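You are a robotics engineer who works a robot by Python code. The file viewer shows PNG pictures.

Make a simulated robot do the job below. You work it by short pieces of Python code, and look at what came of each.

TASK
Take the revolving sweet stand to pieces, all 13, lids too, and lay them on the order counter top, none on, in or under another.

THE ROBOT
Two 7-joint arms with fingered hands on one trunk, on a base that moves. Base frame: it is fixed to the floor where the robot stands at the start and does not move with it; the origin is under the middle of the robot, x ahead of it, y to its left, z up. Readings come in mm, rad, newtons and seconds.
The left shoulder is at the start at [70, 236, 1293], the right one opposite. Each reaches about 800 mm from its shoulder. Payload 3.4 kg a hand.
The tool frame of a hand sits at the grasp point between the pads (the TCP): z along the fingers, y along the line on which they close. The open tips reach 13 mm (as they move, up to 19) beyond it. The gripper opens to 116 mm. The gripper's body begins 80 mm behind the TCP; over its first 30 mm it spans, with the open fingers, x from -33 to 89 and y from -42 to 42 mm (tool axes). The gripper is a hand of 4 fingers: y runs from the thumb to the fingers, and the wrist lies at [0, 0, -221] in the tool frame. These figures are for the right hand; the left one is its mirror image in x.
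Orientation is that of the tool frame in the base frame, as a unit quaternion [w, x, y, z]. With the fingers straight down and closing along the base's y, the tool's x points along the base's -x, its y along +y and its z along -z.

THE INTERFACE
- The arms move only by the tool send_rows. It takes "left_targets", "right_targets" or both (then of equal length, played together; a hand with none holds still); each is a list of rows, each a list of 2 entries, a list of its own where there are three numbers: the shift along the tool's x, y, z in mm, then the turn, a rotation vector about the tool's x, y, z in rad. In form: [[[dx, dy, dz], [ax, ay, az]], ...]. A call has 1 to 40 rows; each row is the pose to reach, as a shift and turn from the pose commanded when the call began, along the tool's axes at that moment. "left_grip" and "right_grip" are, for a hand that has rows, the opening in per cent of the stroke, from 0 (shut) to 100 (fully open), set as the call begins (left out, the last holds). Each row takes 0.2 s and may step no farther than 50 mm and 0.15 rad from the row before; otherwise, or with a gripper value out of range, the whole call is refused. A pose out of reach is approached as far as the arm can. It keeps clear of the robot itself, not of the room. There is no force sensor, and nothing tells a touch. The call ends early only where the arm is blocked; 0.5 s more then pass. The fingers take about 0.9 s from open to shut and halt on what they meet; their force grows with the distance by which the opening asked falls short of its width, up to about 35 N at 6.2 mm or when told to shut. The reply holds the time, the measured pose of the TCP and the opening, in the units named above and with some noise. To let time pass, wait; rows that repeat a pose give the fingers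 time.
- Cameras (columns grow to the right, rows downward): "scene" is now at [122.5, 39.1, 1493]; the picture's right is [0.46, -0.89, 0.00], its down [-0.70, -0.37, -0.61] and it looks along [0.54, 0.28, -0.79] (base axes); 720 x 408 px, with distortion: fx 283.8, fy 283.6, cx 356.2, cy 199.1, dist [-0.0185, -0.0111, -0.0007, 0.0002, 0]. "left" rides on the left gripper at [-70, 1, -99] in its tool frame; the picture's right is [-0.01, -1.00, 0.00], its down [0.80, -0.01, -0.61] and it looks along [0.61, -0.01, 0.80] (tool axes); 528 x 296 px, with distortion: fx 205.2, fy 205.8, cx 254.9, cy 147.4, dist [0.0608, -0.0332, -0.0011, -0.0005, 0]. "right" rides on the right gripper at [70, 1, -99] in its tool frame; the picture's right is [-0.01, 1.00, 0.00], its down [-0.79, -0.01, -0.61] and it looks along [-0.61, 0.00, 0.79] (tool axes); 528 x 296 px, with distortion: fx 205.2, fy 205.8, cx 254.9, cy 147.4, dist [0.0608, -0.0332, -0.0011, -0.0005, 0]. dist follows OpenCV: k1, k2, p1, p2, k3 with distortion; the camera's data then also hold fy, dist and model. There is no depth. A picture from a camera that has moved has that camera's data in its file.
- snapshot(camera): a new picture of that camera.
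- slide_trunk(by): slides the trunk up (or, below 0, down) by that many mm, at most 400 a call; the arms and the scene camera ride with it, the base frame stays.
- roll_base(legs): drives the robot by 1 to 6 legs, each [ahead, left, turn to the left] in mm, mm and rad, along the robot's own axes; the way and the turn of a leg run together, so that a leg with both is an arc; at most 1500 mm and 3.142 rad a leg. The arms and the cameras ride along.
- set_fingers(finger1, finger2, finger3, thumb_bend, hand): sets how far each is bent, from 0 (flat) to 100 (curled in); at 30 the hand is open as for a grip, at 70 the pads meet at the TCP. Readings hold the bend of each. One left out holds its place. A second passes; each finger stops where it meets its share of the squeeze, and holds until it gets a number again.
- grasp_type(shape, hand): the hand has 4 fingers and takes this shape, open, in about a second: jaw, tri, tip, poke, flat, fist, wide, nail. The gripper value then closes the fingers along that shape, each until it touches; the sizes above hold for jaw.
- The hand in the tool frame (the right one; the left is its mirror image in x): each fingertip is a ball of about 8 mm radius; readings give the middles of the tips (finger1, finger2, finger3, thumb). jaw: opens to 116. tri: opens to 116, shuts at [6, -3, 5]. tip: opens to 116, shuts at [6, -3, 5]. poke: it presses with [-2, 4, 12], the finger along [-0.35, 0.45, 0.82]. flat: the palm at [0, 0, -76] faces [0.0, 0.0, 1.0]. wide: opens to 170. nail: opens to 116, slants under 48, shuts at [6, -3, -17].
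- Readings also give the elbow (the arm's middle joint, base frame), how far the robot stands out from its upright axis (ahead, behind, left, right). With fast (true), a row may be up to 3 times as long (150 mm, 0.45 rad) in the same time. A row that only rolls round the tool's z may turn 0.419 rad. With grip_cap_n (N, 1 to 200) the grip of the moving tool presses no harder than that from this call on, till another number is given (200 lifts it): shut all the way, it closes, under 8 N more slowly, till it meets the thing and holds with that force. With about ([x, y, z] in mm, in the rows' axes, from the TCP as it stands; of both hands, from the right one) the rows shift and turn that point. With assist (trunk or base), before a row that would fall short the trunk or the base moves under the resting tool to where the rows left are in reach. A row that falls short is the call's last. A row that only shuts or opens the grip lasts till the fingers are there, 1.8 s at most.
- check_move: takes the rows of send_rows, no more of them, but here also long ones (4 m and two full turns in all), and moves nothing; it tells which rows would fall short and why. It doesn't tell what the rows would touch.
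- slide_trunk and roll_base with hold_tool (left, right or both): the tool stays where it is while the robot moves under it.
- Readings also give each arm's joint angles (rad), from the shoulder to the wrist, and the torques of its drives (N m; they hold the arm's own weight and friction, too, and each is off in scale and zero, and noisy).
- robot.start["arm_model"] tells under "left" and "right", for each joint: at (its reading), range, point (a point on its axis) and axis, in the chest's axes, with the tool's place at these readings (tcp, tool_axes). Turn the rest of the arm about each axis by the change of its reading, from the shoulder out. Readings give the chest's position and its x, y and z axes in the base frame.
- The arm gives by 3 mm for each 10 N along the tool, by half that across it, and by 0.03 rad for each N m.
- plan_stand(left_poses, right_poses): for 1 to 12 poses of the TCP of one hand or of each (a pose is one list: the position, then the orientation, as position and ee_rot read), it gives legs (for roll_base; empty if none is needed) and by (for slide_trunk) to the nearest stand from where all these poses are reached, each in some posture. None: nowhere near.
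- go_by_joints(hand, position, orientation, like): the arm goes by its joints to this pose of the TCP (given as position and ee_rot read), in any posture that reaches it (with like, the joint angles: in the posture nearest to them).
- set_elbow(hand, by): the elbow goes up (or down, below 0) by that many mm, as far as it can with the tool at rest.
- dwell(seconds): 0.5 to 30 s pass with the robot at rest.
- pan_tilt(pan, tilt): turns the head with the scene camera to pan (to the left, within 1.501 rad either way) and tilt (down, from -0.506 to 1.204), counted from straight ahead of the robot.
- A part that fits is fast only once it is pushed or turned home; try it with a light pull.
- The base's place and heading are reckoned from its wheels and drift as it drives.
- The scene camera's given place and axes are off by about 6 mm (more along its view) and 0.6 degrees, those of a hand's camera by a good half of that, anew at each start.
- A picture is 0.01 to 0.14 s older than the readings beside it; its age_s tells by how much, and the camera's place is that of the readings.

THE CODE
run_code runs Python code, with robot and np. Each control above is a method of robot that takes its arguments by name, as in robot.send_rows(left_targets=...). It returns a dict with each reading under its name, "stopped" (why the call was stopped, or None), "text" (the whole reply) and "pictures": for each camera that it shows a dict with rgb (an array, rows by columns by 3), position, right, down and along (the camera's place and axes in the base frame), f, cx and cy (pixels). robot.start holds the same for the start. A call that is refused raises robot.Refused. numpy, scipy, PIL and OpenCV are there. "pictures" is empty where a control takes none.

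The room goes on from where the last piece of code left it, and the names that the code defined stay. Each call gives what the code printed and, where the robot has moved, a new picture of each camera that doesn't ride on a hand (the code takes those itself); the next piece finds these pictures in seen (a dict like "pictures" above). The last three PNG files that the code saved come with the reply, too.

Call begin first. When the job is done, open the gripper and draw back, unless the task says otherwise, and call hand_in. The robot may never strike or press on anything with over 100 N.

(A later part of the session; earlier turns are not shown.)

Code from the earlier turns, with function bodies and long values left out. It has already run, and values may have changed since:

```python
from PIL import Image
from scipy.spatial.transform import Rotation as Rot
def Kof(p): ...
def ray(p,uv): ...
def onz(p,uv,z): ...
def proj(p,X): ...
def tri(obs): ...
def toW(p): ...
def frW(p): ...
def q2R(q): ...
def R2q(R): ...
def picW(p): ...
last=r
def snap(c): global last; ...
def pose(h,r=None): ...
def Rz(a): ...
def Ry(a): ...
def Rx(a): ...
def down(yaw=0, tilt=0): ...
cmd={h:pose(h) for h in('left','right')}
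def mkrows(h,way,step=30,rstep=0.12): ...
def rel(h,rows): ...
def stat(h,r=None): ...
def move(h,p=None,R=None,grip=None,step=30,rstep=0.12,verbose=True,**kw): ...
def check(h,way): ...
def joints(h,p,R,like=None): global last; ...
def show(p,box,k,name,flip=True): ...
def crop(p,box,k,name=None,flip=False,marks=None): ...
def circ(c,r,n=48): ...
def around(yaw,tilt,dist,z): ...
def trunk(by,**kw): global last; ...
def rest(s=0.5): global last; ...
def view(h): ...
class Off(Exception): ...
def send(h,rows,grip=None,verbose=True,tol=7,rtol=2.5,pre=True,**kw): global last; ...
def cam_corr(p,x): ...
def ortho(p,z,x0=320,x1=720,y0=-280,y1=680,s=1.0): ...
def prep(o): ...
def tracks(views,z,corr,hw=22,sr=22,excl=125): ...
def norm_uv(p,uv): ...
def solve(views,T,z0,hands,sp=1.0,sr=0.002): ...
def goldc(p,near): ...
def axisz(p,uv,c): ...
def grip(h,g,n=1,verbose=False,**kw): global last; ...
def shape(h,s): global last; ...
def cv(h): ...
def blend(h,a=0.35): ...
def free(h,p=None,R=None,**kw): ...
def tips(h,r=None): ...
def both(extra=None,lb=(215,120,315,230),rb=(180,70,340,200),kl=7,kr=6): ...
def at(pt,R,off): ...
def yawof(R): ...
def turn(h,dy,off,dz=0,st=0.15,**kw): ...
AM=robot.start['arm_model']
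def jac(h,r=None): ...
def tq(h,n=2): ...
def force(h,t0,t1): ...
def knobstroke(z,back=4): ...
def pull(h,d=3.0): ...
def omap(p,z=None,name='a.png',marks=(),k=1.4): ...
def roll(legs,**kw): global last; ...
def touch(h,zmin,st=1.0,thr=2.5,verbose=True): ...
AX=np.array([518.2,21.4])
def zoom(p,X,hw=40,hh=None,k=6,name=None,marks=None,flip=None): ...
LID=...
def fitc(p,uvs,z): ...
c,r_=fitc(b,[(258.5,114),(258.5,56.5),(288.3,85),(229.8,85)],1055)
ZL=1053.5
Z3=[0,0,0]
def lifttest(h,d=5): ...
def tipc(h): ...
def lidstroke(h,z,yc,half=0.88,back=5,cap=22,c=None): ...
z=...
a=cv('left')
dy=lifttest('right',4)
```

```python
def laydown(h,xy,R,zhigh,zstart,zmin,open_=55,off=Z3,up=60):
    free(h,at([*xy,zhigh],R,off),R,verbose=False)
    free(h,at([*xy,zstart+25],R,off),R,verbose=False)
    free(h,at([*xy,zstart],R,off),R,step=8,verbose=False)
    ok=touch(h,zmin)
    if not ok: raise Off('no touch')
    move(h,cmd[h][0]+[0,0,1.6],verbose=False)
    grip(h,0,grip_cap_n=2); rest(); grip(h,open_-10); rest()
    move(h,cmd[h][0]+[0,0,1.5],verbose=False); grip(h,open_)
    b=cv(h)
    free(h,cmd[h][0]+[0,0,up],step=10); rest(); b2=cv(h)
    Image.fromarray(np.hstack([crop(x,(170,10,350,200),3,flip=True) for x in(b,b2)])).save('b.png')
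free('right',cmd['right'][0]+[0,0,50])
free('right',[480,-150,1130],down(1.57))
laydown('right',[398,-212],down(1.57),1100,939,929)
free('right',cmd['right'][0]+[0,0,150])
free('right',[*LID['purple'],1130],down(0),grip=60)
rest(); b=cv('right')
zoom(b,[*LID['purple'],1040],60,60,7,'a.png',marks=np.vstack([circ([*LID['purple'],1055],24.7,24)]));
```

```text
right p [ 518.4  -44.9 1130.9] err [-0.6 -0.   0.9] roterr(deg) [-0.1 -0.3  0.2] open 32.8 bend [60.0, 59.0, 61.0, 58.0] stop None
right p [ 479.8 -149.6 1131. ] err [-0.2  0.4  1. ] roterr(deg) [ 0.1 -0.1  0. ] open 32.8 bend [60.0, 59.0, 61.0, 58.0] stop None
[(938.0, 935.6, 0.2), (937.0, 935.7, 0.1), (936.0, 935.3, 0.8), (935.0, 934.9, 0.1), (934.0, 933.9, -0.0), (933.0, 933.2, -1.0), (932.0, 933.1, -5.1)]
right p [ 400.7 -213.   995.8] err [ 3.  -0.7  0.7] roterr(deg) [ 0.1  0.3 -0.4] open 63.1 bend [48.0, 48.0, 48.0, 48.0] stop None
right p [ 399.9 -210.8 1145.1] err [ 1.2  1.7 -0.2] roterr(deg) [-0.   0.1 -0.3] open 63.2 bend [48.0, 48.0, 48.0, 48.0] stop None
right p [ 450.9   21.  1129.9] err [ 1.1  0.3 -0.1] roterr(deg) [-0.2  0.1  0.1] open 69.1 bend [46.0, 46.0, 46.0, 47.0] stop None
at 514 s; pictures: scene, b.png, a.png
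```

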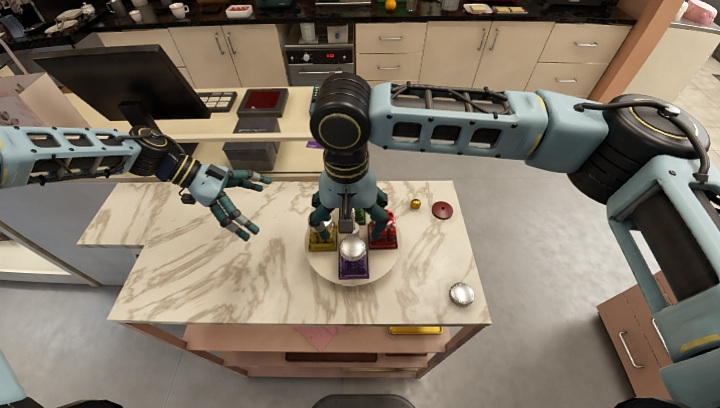

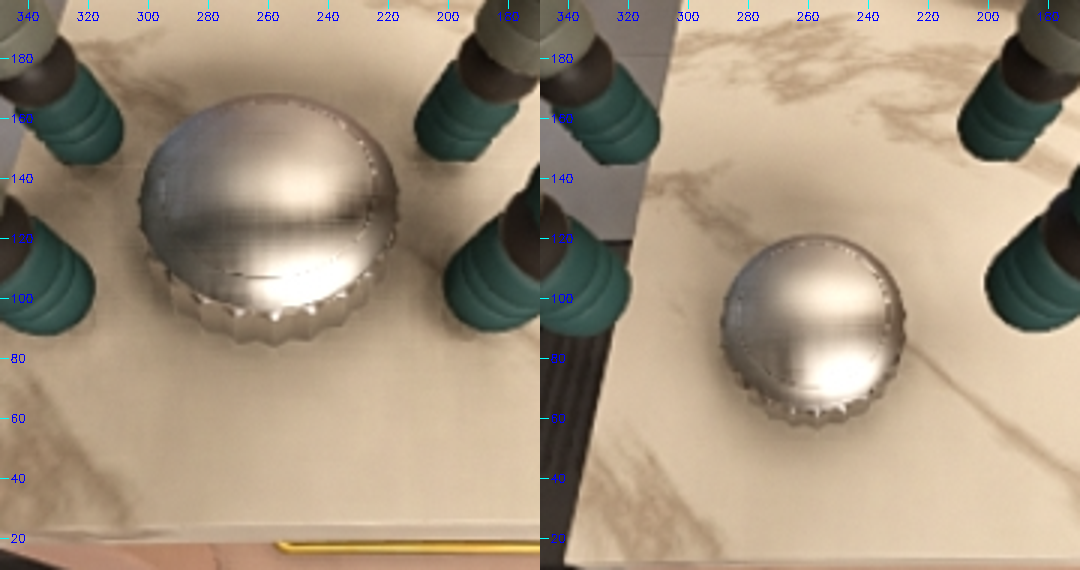

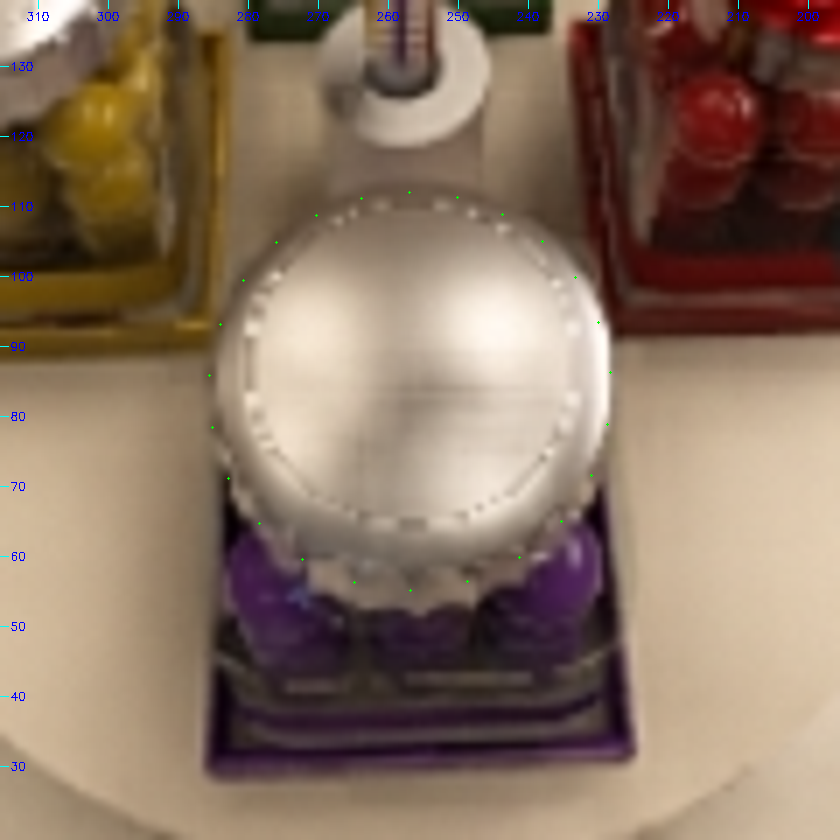

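```python
c,r_=fitc(b,[(256.5,113),(256.5,57.5),(284.7,85),(228,85)],1055); print(c,r_)
free('right',[*c,1078],down(0),grip=58)
free('right',[*c,ZL+0.5],down(0),step=8)
def unscrew(h,c,yc,n=8,z0=ZL+0.5):
    z=z0
    for k in range(n):
        dy=lidstroke(h,z,yc,c=c if k==0 else None,cap=26 if k==0 else 22); z+=1.1
        if dy<-1.3:
            dy=lifttest(h,4)
            if dy<-1.2: print('free after',k+1); return True,z
            move(h,cmd[h][0]-[0,0,4],step=2,verbose=False)
    return False,z
ok,z=unscrew('right',c,0.03,n=3)
a=cv('left'); zoom(a,[*c,1040],70,60,6,'a.png');
```

```text
[451.1  20.2] 24.432703706196275
right p [ 453.8   20.1 1076.7] err [ 2.7 -0.1 -1.3] roterr(deg) [-0.2  0.2  0.3] open 67.3 bend [47.0, 47.0, 47.0, 47.0] stop None
right p [ 452.2   22.4 1054.9] err [1.1 2.2 0.9] roterr(deg) [-0.2  0.2  0.3] open 67.2 bend [47.0, 47.0, 47.0, 47.0] stop None
c [451.1  20.2] off [-2.6  0.6  0. ] 29.0 load [-2.  -0.2  2. ] [-0.3 -0.4  4. ] [20.4, 24.4, -23.5, -18.5] [ 450.3   17.  1054.6]
lift: F [ 0.  -0.1 -0.1] sweets shift 0 -0.1 ncc 0.96
c [453.3  18.7] off [-2.1  0.7  0. ] 29.0 load [-0.7  0.2  2.2] [ 1.5 -0.3  1.5] [18.8, 24.4, -22.8, -21.2] [ 450.7   15.6 1054.9]
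lift: F [-0.2  0.8  0.7] sweets shift 0 -0.4 ncc 0.94
c [455.8  17.1] off [ 0.6 -0.7  0. ] 28.9 load [0.2 0.9 2.2] [1.6 1.3 1.7] [22.0, 20.0, -22.0, -22.0] [ 453.3   16.8 1056.5]
lift: F [-1.3 -0.6  0.7] sweets shift 0 0.2 ncc 0.98
at 564 s; pictures: scene, b.png, a.png
```

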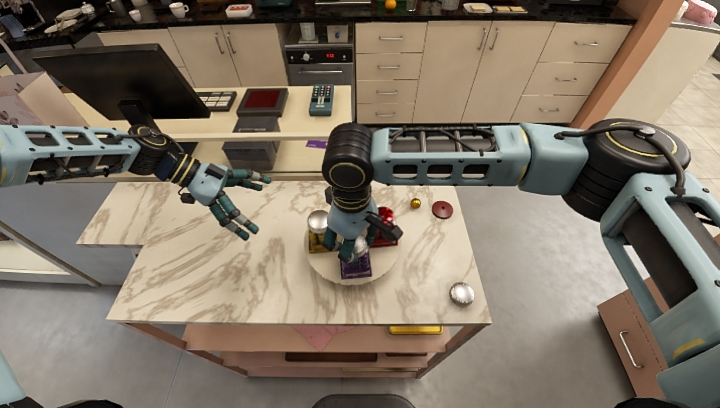

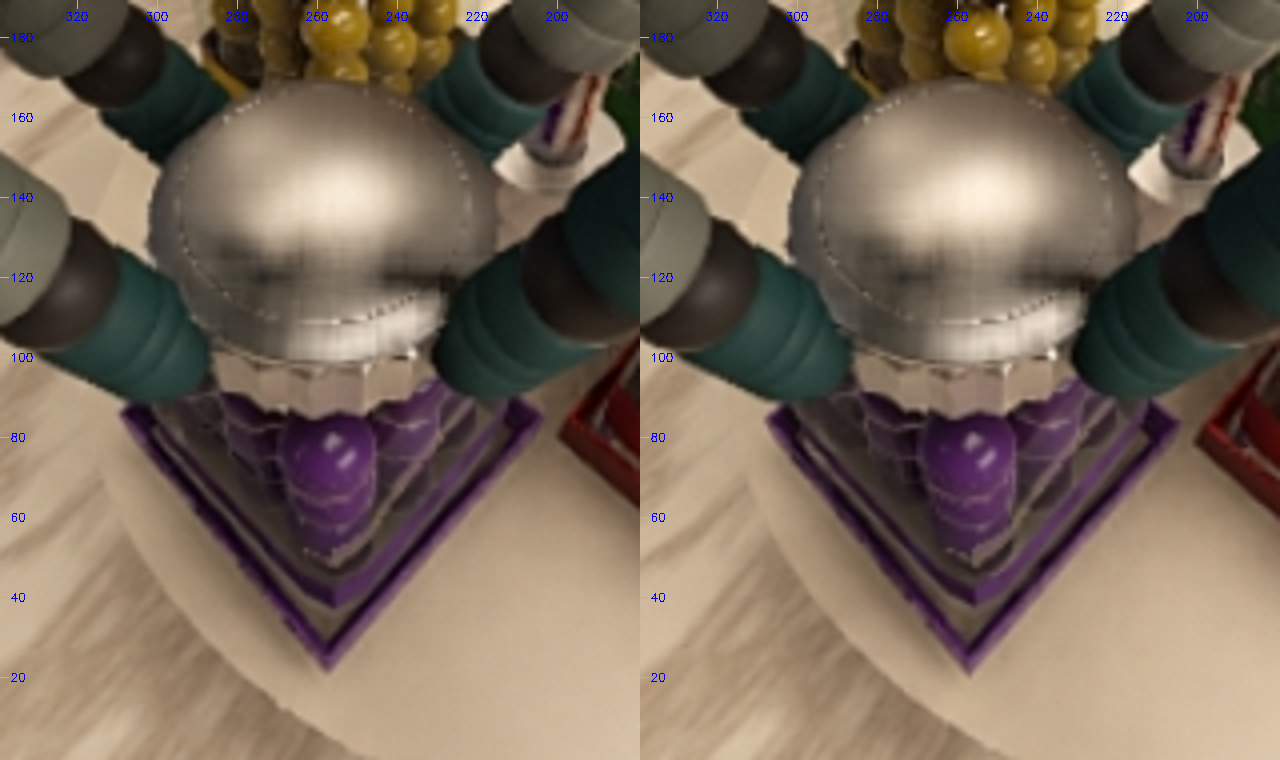

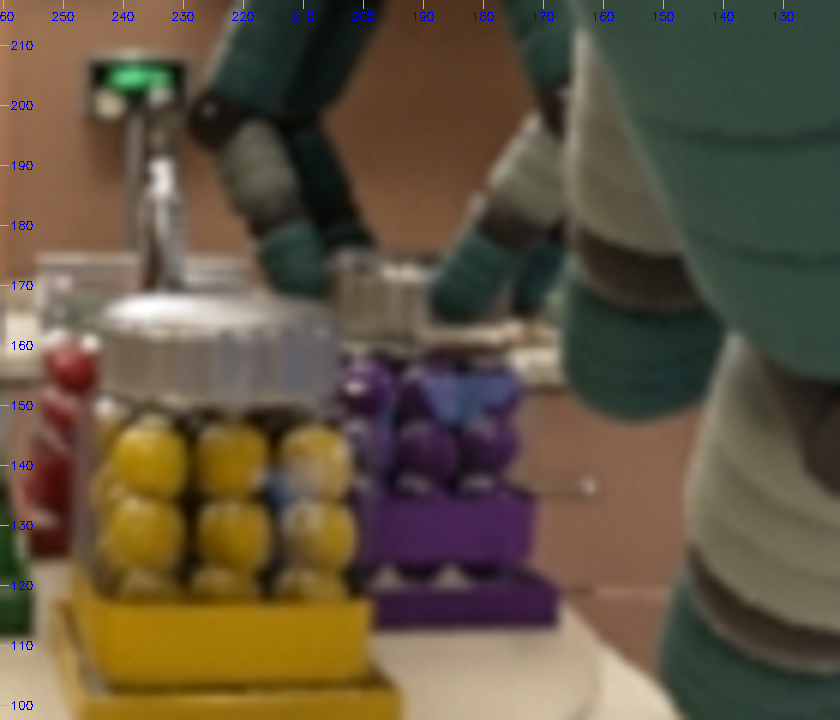

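```python
def unscrew(h,c,n=8,z0=ZL+0.5,y0=0):
    z=z0
    for k in range(n):
        cc=c if (k==0 and c is not None) else (cmd[h][0]+cmd[h][1]@tipc(h)[0])[:2]
        d=AX-cc; yc=np.arctan2(d[1],d[0])+(np.pi if h=='left' else 0)
        dy=lidstroke(h,z,yc,c=c if k==0 else None,cap=26 if (k==0 and c is not None) else 22); z+=1.1
        if dy<-1.3:
            dy=lifttest(h,4)
            if dy<-1.2: print('free after',k+1); return True,z
            move(h,cmd[h][0]-[0,0,4],step=2,verbose=False)
    return False,z
ok,z=unscrew('right',None,n=5,z0=z)
if ok:
    move('right',cmd['right'][0]+[0,0,12],step=3); rest()
    b=cv('right'); crop(b,(180,0,340,190),4,'a.png',flip=True)
```

```text
c [454.7  17.3] off [-1.1  1.   0. ] 29.0 load [-0.1  0.4  2.3] [ 2.3 -0.4  2. ] [22.8, 22.2, -22.5, -20.2] [ 454.2   16.7 1058. ]
lift: F [-1.2  0.3  0.3] sweets shift 0 0.2 ncc 0.96
c [456.2  16.4] off [ 0.4 -0.3  0. ] 29.6 load [-0.3  0.6  1.9] [ 2.   1.2 -0.3] [23.7, 21.0, -23.6, -22.3] [ 453.    16.3 1058.9]
lift: F [-0.4 -0.4  3.7] sweets shift 0 -0.1 ncc 0.97
c [455.9  16.6] off [-0.5 -2.5  0. ] 29.7 load [-0.   0.2  1.4] [ 0.1  0.1 -0.7] [19.5, 21.2, -25.4, -25.3] [ 450.    15.5 1060.7]
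lift: F [ 0.2 -0.   0. ] sweets shift 1 -1.2 ncc 0.94
c [454.4  14.5] off [-1.1  0.9  0. ] 29.4 load [-0.2 -0.3  2.7] [-0.1  0.1 -0.6] [12.2, 14.3, -12.1, -14.7] [ 452.9   13.3 1061.9]
lift: F [ 0.   0.1 -0.5] sweets shift 1 -1.9 ncc 0.95
lift: F [-0.1  0.1 -0.6] sweets shift -1 -2.1 ncc 0.96
free after 4
right p [ 452.8   11.5 1082.7] err [-3.2 -1.5  0.3] roterr(deg) [-0.1 -0.3 -0.4] open 0.0 bend [71.0, 71.0, 72.0, 71.0] stop None
at 636 s; pictures: scene, b.png, a.png
```

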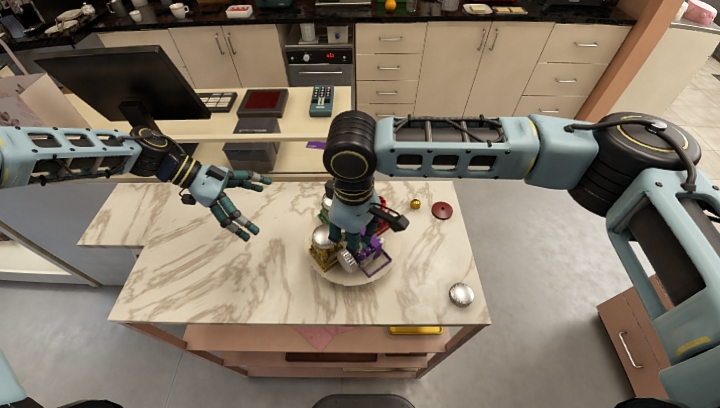

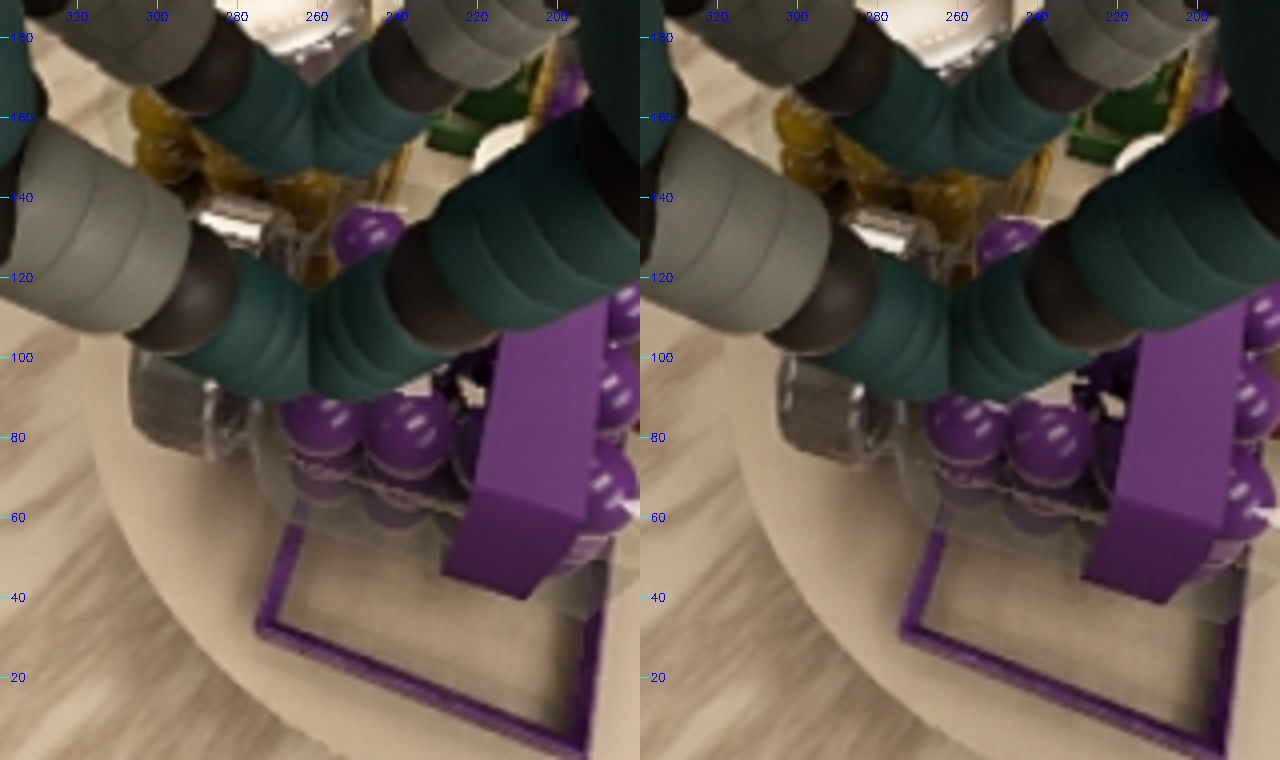

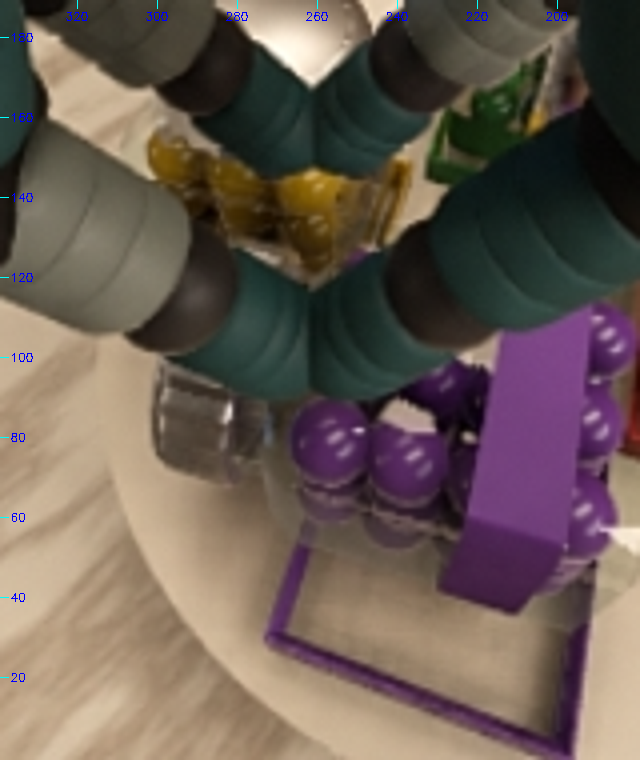

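```python
free('right',cmd['right'][0]+[0,0,60],step=15)
grip('right',100)
free('right',[410,0,1140],down(0.2))
rest(); b=cv('right'); M1=b; zoom(b,[470,10,1000],90,80,6,'a.png')
a=cv('left'); M0=a; zoom(a,[470,10,1000],70,50,7,'b.png')
free('right',[430,-110,1110],down(1.0,0.5))
rest(); M2=cv('right'); zoom(M2,[470,10,1000],90,70,6,'c.png');
```

```text
right p [ 452.8   13.4 1141.3] err [-3.2  0.4 -1.1] roterr(deg) [-0.1 -0.3 -0.4] open 0.0 bend [71.0, 71.0, 72.0, 71.0] stop None
right p [ 409.    -0.7 1138.6] err [-1.  -0.7 -1.4] roterr(deg) [-0.1 -0.2  0.1] open 114.4 bend [30.0, 30.0, 30.0, 31.0] stop None
right p [ 427.7 -113.1 1110.3] err [-2.3 -3.1  0.3] roterr(deg) [ 0.3 -0.  -0.1] open 114.4 bend [30.0, 30.0, 30.0, 31.0] stop None
at 644 s; pictures: scene, a.png, b.png, c.png
```

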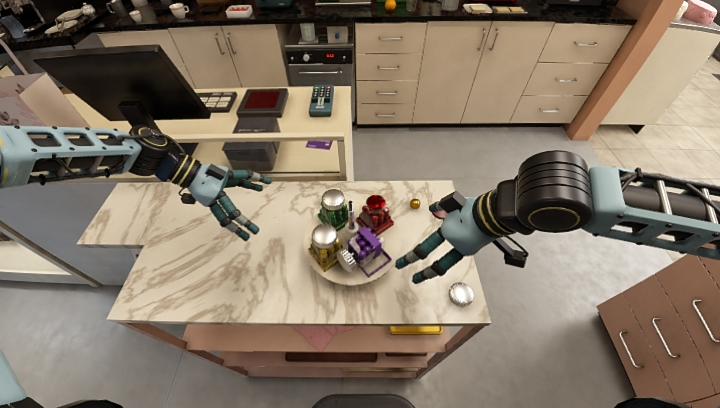

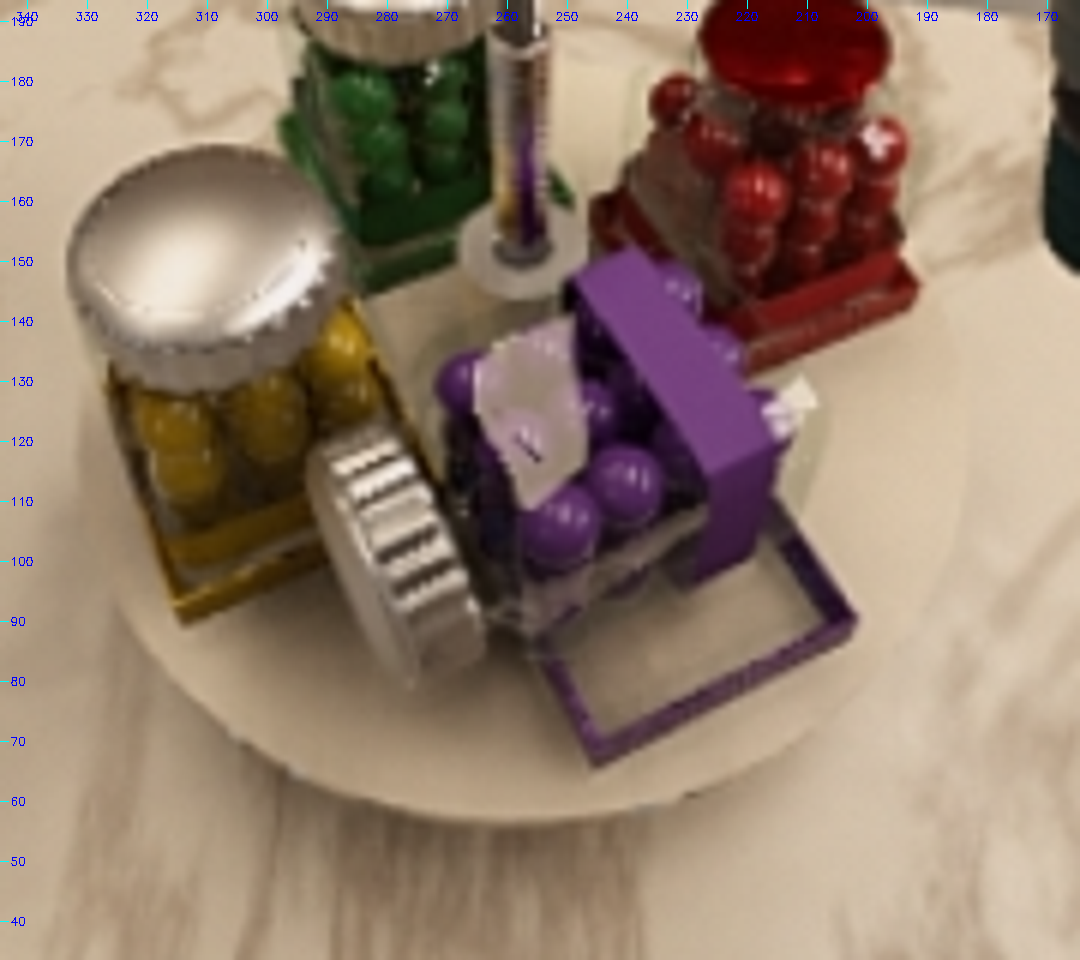

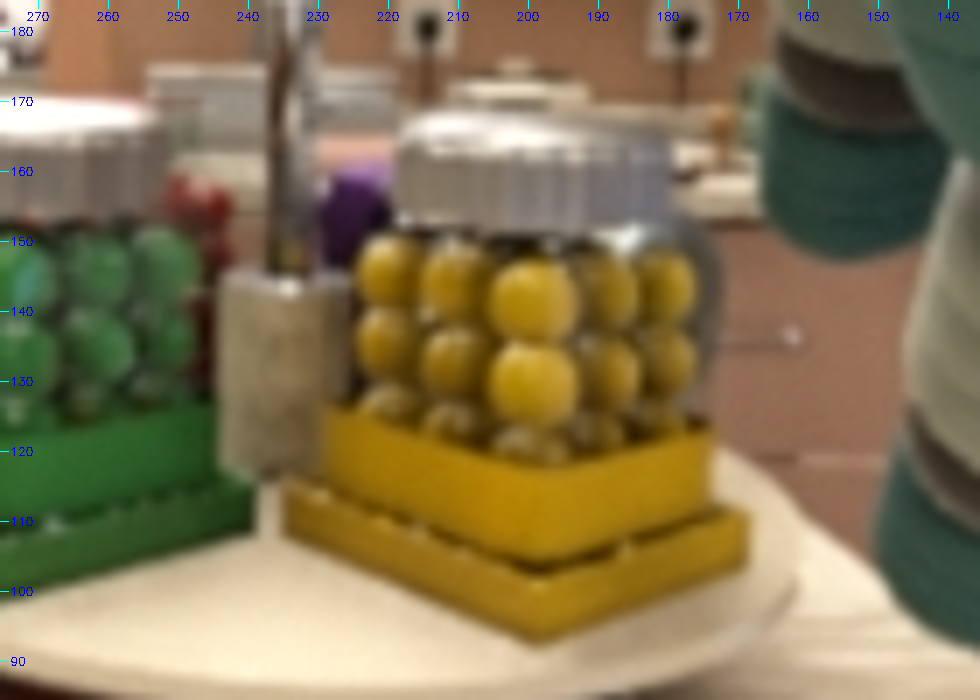

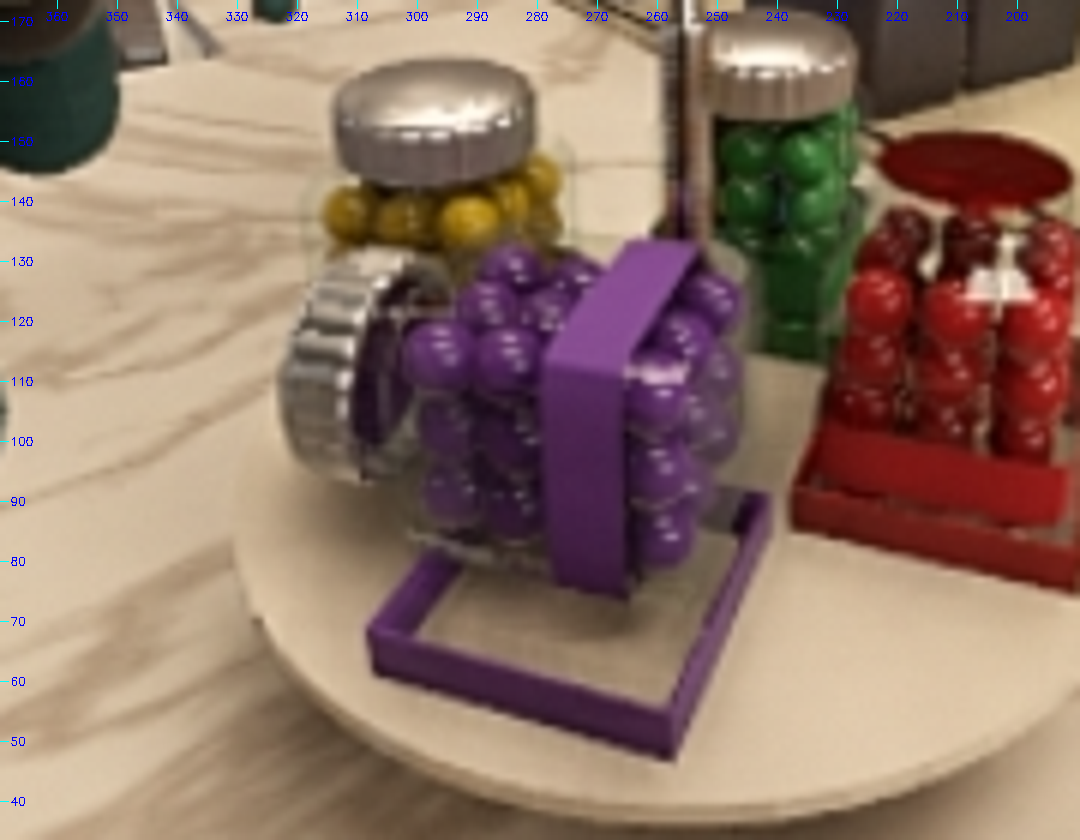

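```python
m1=dict(A=(248.7,147.7),B=(239.5,152.3),C=(214.8,119.7),D=(226,114.7),E=(229.5,95.2),F=(219.2,101.3))
m2=dict(A=(265.3,133.5),B=(253.3,133.5),C=(265.8,111.2),D=(278.7,113.8),E=(277.5,76),F=(264.8,73.8))
Q={}
for k in m1:
    Q[k],er=tri([(M1,m1[k]),(M2,m2[k])]); print(k,Q[k],er)
def unit(v): return v/np.linalg.norm(v)
ax=unit(Q['D']-Q['C']+Q['A']-Q['B']+Q['E']-Q['F']); w=unit(Q['A']+Q['B']-Q['C']-Q['D']); up=unit(Q['C']+Q['D']-Q['E']-Q['F'])
print(np.round(ax,2).tolist(),np.round(w,2).tolist(),np.round(up,2).tolist(),np.cross(w,up).round(2).tolist())
bc=(Q['A']+Q['B']+Q['E']+Q['F'])/4; print('band centre',bc)
print('socket corners',onz(M1,(244.8,68.5),984.5),onz(M1,(201.5,91.5),984.5),onz(M2,(257.5,55.5),984.5),onz(M2,(308.3,68.5),984.5),onz(M2,(241,91.5),984.5))
print('post',tri([(M1,(257.5,152)),(M0,(233.5,144.5))]))
print('yellow lid',fitc(M1,[(309,169.3),(333.3,150),(286.5,152),(311,134)],1055))
print(last['right_joint angles'])
```

```text
A [ 494.     5.8 1040. ] [1.1, 1.1]
B [ 505.1   -4.3 1040. ] [0.3, 0.3]
C [ 465.9  -37.7 1038.4] [0.6, 0.6]
D [ 456.5  -26.  1039.1] [0.3, 0.3]
E [455.5 -27.1 988.4] [0.7, 0.7]
F [465.9 -39.3 989.1] [0.8, 0.8]
[-0.67, 0.74, 0.0] [0.76, 0.65, 0.03] [0.01, 0.03, 1.0] [0.65, -0.76, 0.01]
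band centre [ 480.1  -16.2 1014.4]
socket corners [421.2 -13.  984.5] [459.9 -63.  984.5] [460.2 -62.6 984.5] [421.5 -13.9 984.5] [510.6 -25.5 984.5]
post (array([ 517.1,   21.3, 1017.8]), [0.5, 0.5])
yellow lid (array([478.3,  73.8]), np.float64(26.1995960186425))
[1.466, 1.197, -1.606, 2.445, 1.306, -1.028, -1.276]
at 644 s; pictures: none, as the robot has not moved
```

```python
import itertools
def fk(h,qq):
    m=AM[h]; q=np.array(qq)-np.array(m['at']); R=np.eye(3); t=np.zeros(3); ps=[]
    for i in range(7):
        p=R@np.array(m['point'][i])+t; a=R@np.array(m['axis'][i]); a/=np.linalg.norm(a); ps.append(p)
        Q_=Rot.from_rotvec(a*q[i]).as_matrix(); R=Q_@R; t=Q_@(t-p)+p
    return R@np.array(m['tcp'])+t,R@np.array(m['tool_axes']).T,ps
qr=np.array([1.5,0.5,-1.5,1.6,1.7,-1.5,-0.5]); pr,Rr,psr=fk('right',qr); print(pr,psr[3],Rr)
for s in itertools.product([1,-1],repeat=4):
    q=qr*np.array([1,1,s[0],1,s[1],s[2],s[3]]); p,R,ps=fk('left',q)
    if np.linalg.norm(p-pr*[1,-1,1])<30: print(s,p,ps[3],R.round(2).tolist())
print(last['left_joint angles'],toW(last['left_elbow']))
```

```text
[ 458.7  -46.7 -221.1] [ 320.5 -344.3  -15.8] [[-1.  -0.  -0.1]
 [-0.   1.   0.2]
 [ 0.1  0.2 -1. ]]
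(1, 1, 1, 1) [ 458.9   43.2 -220.9] [320.6 340.  -14.5] [[0.99, -0.01, -0.12], [-0.03, -0.98, -0.18], [-0.11, 0.18, -0.98]]
(1, 1, 1, -1) [ 458.9   43.2 -220.9] [320.6 340.  -14.5] [[0.55, 0.83, -0.12], [0.81, -0.56, -0.18], [-0.21, 0.0, -0.98]]
[-1.148, 2.307, 0.489, 1.459, -0.133, 0.908, -0.337] [ 308.6  431.2 1397.1]
at 644 s; pictures: none, as the robot has not moved
```

```python
free('right',[430,-190,1140],down(1.1,0.45))
free('left',[520,300,1200],down(1.57,-0.4))
free('left',[430,400,1310],down(2.2,0))
joints('left',[430,380,1310],down(np.pi),like=[1.6,0.9,-1.5,1.9,1.7,-1.5,0.3])
rest(); cmd['left']=pose('left')
```

```text
right p [ 431.1 -190.2 1140.8] err [ 1.1 -0.2  0.8] roterr(deg) [ 0.3  0.2 -0.1] open 114.4 bend [30.0, 30.0, 30.0, 31.0] stop None
left p [ 520.8  300.1 1198.3] err [ 0.8  0.1 -1.7] roterr(deg) [-0.4  0.   0. ] open 115.8 bend [30.0, 30.0, 30.0, 30.0] stop None
left p [ 430.6  399.7 1311.3] err [ 0.6 -0.3  1.3] roterr(deg) [-0.3 -0.1  0.2] open 115.8 bend [30.0, 30.0, 30.0, 30.0] stop None
left p [ 430.1  379.2 1309.9] err [ 0.1 -0.8 -0.1] roterr(deg) [-0.1 -0.3 -0.1] open 115.9 bend [30.0, 30.0, 30.0, 30.0] stop None
[0.106, 2.224, 0.115, 1.873, 2.257, -1.573, -1.265] [ 129.1  453.5 1511.8]
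at 653 s; pictures: scene
```

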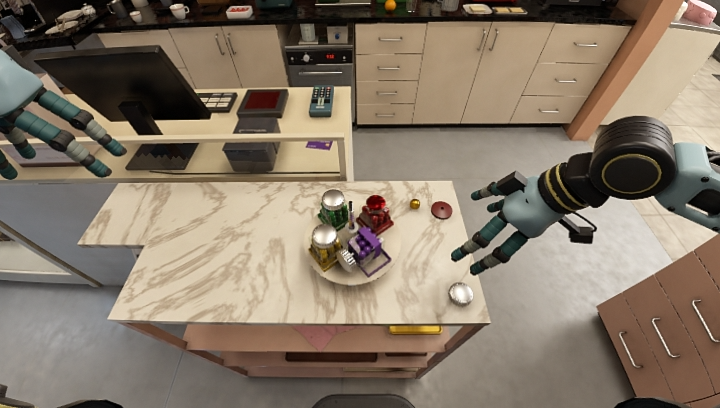

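```python
joints('left',[470,300,1170],down(np.pi),like=[1.5,1.0,-1.6,1.9,1.7,-1.5,0.4])
rest(); cmd['left']=pose('left')
axp=unit(np.array([-0.66,0.75,0])); wp=np.array([axp[1],-axp[0],0])
YJ=np.arctan2(axp[1],axp[0]); print(YJ,wp)
G=np.array([bc[0],bc[1],0])+axp*4.7
check('left',[([*G[:2],1160],down(YJ)),([*G[:2],1030],down(YJ))])
```

```text
left p [ 469.4  300.6 1170. ] err [-0.6  0.6  0. ] roterr(deg) [0.  0.1 0.1] open 115.9 bend [30.0, 30.0, 30.0, 30.0] stop None
[1.176, 1.22, -1.002, 2.028, 1.538, -1.805, -0.801] [ 233.4  485.9 1323.7]
2.292451177659658 [0.8 0.7 0. ]
every row is in reach
left fingertips at the last pose, as now bent (base frame): [[401.0, 276.0, 1024.0], [429.0, 251.0, 1024.0], [517.0, 349.0, 1024.0], [489.0, 374.0, 1024.0]]
at 656 s; pictures: scene
```

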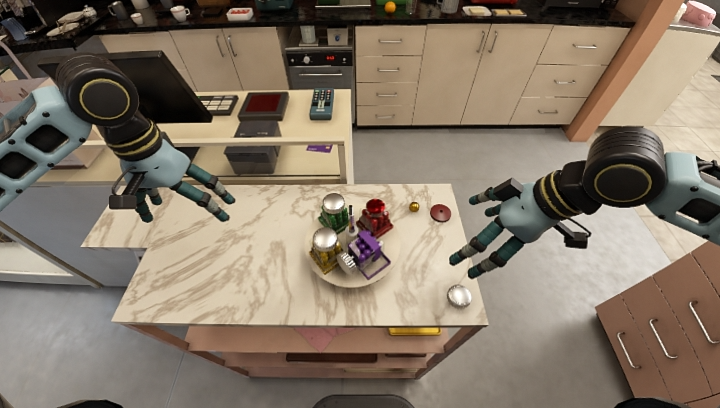

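```python
free('left',[470,120,1180],down(2.6),grip=54)
free('left',[*G[:2],1160],down(YJ))
free('left',[*G[:2],1130],down(YJ))
def jarbox(bc,axp,wp,a0=-21.5,a1=41,hw=26):
    P=[]
    for a_ in np.linspace(a0,a1,8):
        for s1 in(-1,1):
            for s2 in(-1,1): P.append(bc+axp*a_+wp*hw*s1+np.array([0,0,hw*s2]))
    return np.array(P)
rest(); a=cv('left'); b=cv('right')
mk=np.vstack([jarbox(bc,axp,wp),[[*AX,z_] for z_ in(1021,1050,1082,1107)],list(Q.values())])
zoom(a,bc+[10,10,10],90,80,6,'a.png',marks=mk); zoom(b,bc+[10,10,50],70,70,7,'b.png',marks=np.vstack([mk,tips('left')]));
```

```text
left p [ 471.7  117.9 1180.2] err [ 1.7 -2.1  0.2] roterr(deg) [ 0.2 -0.2 -0.1] open 62.2 bend [48.0, 48.0, 49.0, 49.0] stop None
left p [ 475.5  -12.9 1159.2] err [-1.5 -0.1 -0.8] roterr(deg) [ 0.3  0.1 -0.1] open 62.5 bend [48.0, 48.0, 49.0, 49.0] stop None
left p [ 475.7  -13.5 1132.1] err [-1.3 -0.8  2.1] roterr(deg) [ 0.3 -0.  -0.2] open 62.5 bend [48.0, 48.0, 49.0, 49.0] stop None
at 663 s; pictures: scene, a.png, b.png
```

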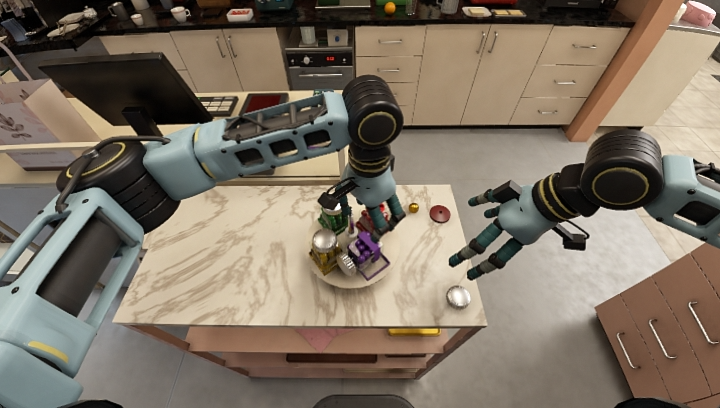

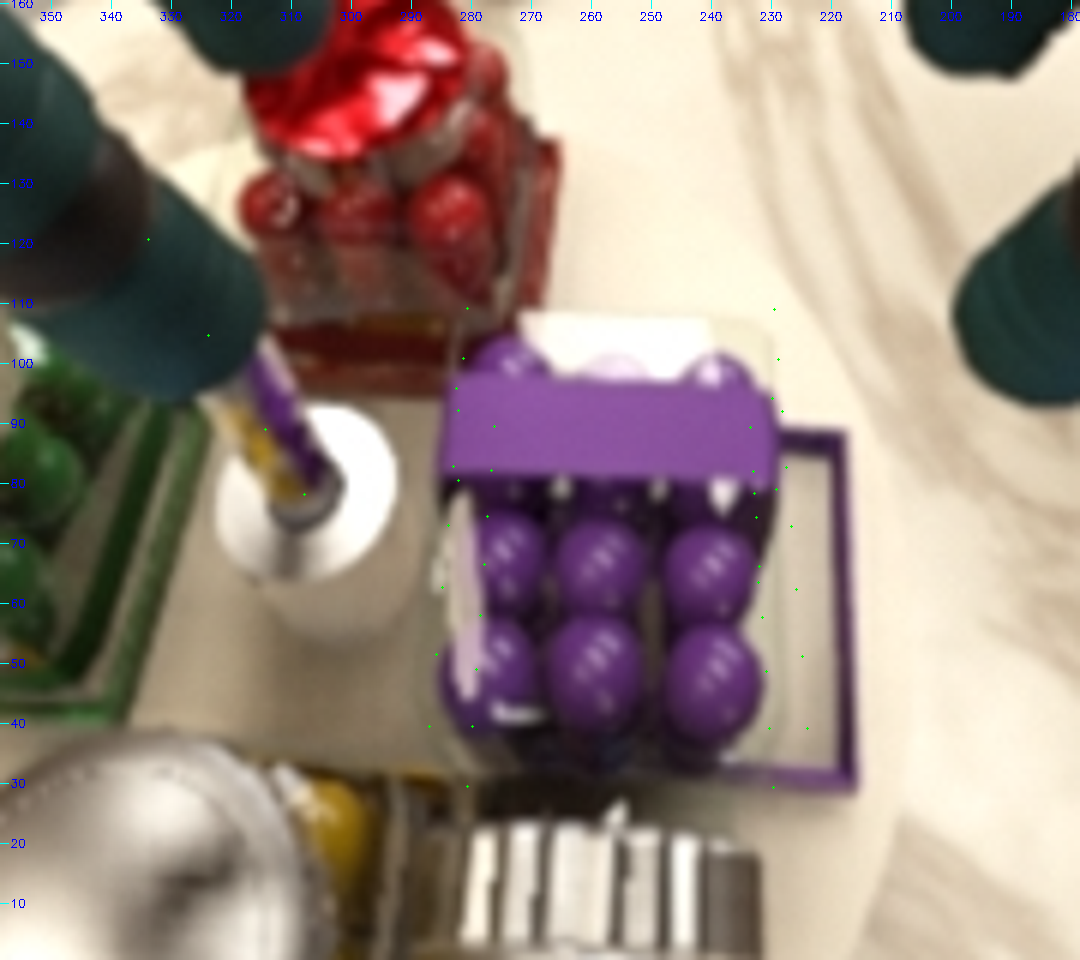

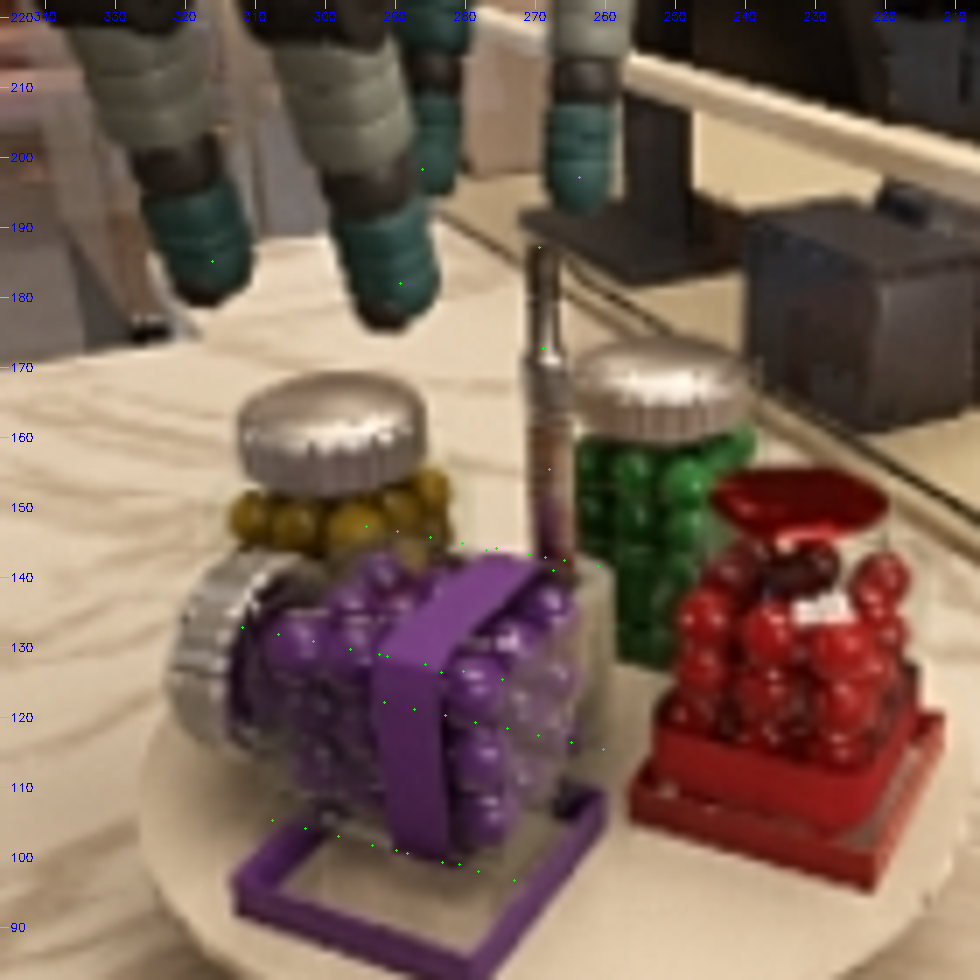

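```python
G=G+wp*1.2
def tframe(h,X): p,R=pose(h); return R.T@(np.array(X)-p)
free('left',[*G[:2],1110],down(YJ),grip=53,step=10)
t0=tq('left')
for z in(1090,1070,1055,1043,1035,1031):
    move('left',[*G[:2],z],down(YJ),step=5,verbose=False)
    F=force('left',t0,tq('left',1)); print(z,pose('left')[0],F,'post in tool',tframe('left',[*AX,1080]))
    if np.linalg.norm(F)>4.5: print('load!'); break
a=cv('left'); b=cv('right')
crop(a,(150,30,370,220),5,'a.png',flip=True); zoom(b,bc+[10,10,40],70,70,7,'b.png');
```

```text
left p [ 478.7  -11.8 1110.9] err [0.8 0.1 0.9] roterr(deg) [-0.2  0.1 -0.3] open 62.4 bend [49.0, 49.0, 49.0, 49.0] stop None
1090 [ 477.7  -11.6 1088.6] [-0.1  0.  -0. ] post in tool [  1.7 -52.2   8.4]
1070 [ 477.4  -11.7 1068.3] [-0.2 -0.1  0.1] post in tool [  1.9 -52.4 -11.9]
1055 [ 478.1  -11.6 1053.7] [-0.2 -0.1 -0.1] post in tool [  1.5 -51.8 -26.5]
1043 [ 477.8  -12.7 1042. ] [-0.3 -0.1 -0.3] post in tool [  0.9 -52.7 -38.2]
1035 [ 477.6  -11.8 1034.2] [-0.3 -0.1 -0.1] post in tool [  1.7 -52.2 -46. ]
1031 [ 476.9  -12.2 1030.2] [-0.4 -0.  -0.1] post in tool [  1.9 -53.1 -50. ]
at 674 s; pictures: scene, a.png, b.png
```

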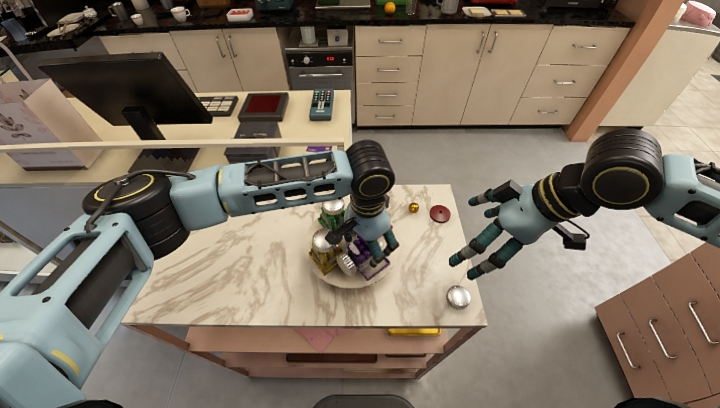

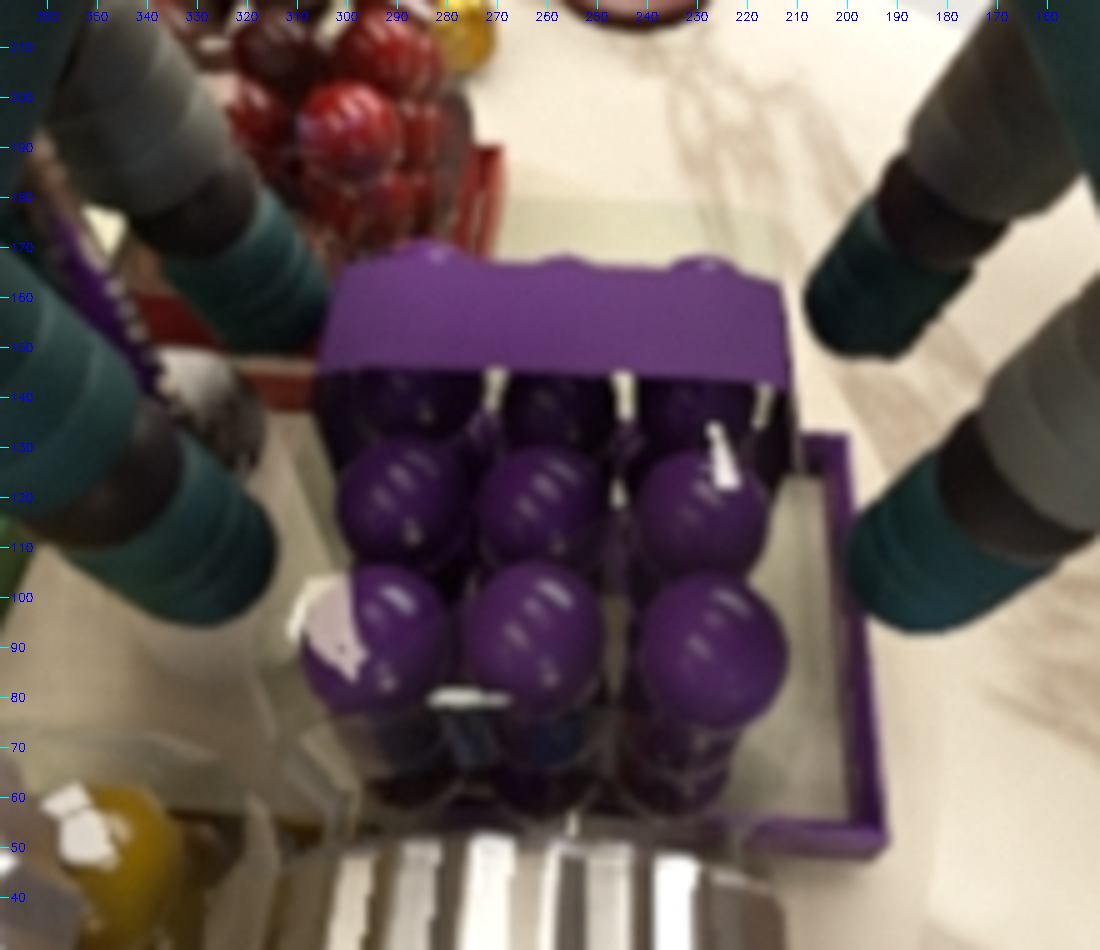

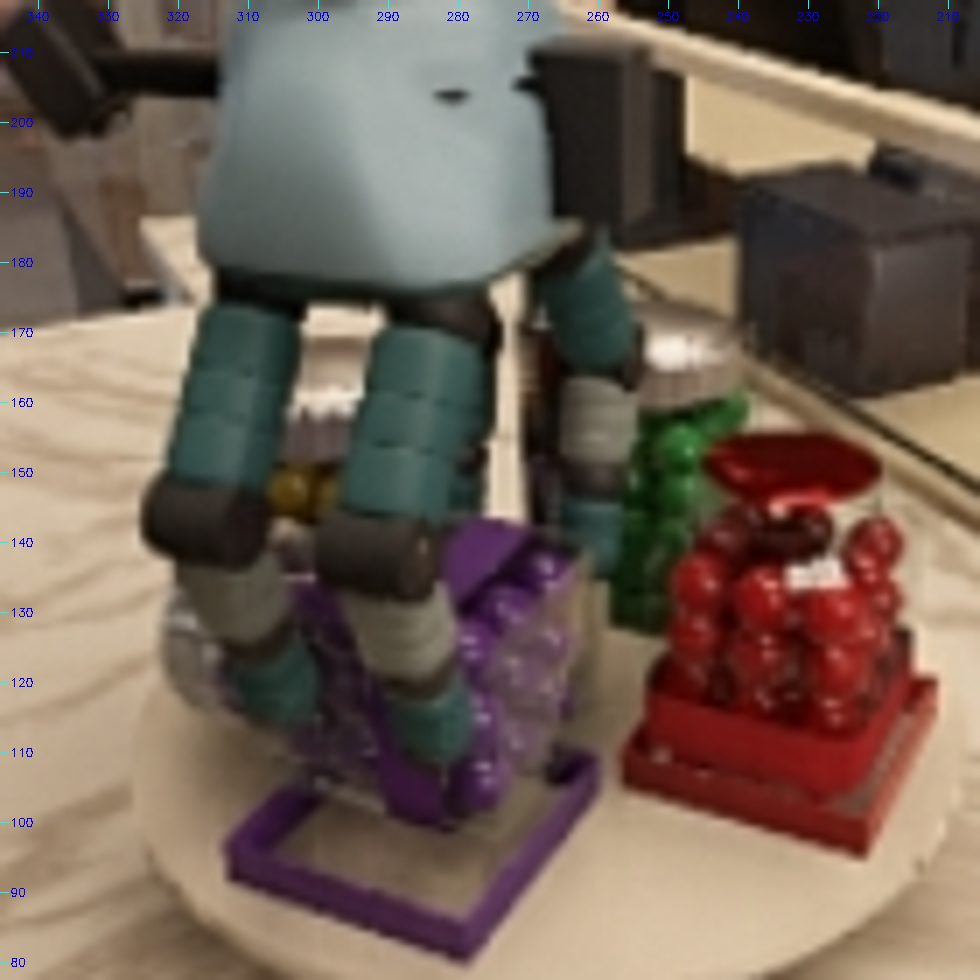

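```python
grip('left',0,verbose=True,grip_cap_n=18)
t1=tq('left'); print(force('left',t0,t1),last['left_fingertips'])
a0=cv('left')
move('left',cmd['left'][0]+[0,0,12]-wp*1.5,step=2)
t1=tq('left'); print(force('left',t0,t1),last['left_fingertips'])
a=cv('left'); b=cv('right')
Image.fromarray(np.hstack([crop(x,(170,0,350,200),3,flip=True) for x in(a0,a)])).save('a.png'); zoom(b,bc+[10,10,40],70,70,7,'b.png');
```

```text
0 51.0 [53.0, 52.0, 53.0, 52.0] [[-20.1, 33.1, 5.3], [19.2, 33.3, 3.7], [18.7, -32.9, 4.0], [-18.5, -32.9, 3.5]]
[-0.5 -0.3  0.9] [[-20.1, 33.1, 5.3], [19.2, 33.3, 3.7], [18.7, -32.9, 4.0], [-18.5, -32.9, 3.5]]
left p [ 475.3  -12.2 1041.7] err [-1.4  0.7 -1.3] roterr(deg) [-0.3  0.  -0.3] open 50.5 bend [53.0, 52.0, 53.0, 52.0] stop None
[-0.4 -0.1  2.4] [[-20.1, 33.1, 5.3], [19.2, 33.3, 3.7], [18.7, -32.9, 4.0], [-18.5, -32.9, 3.5]]
at 679 s; pictures: scene, a.png, b.png
```

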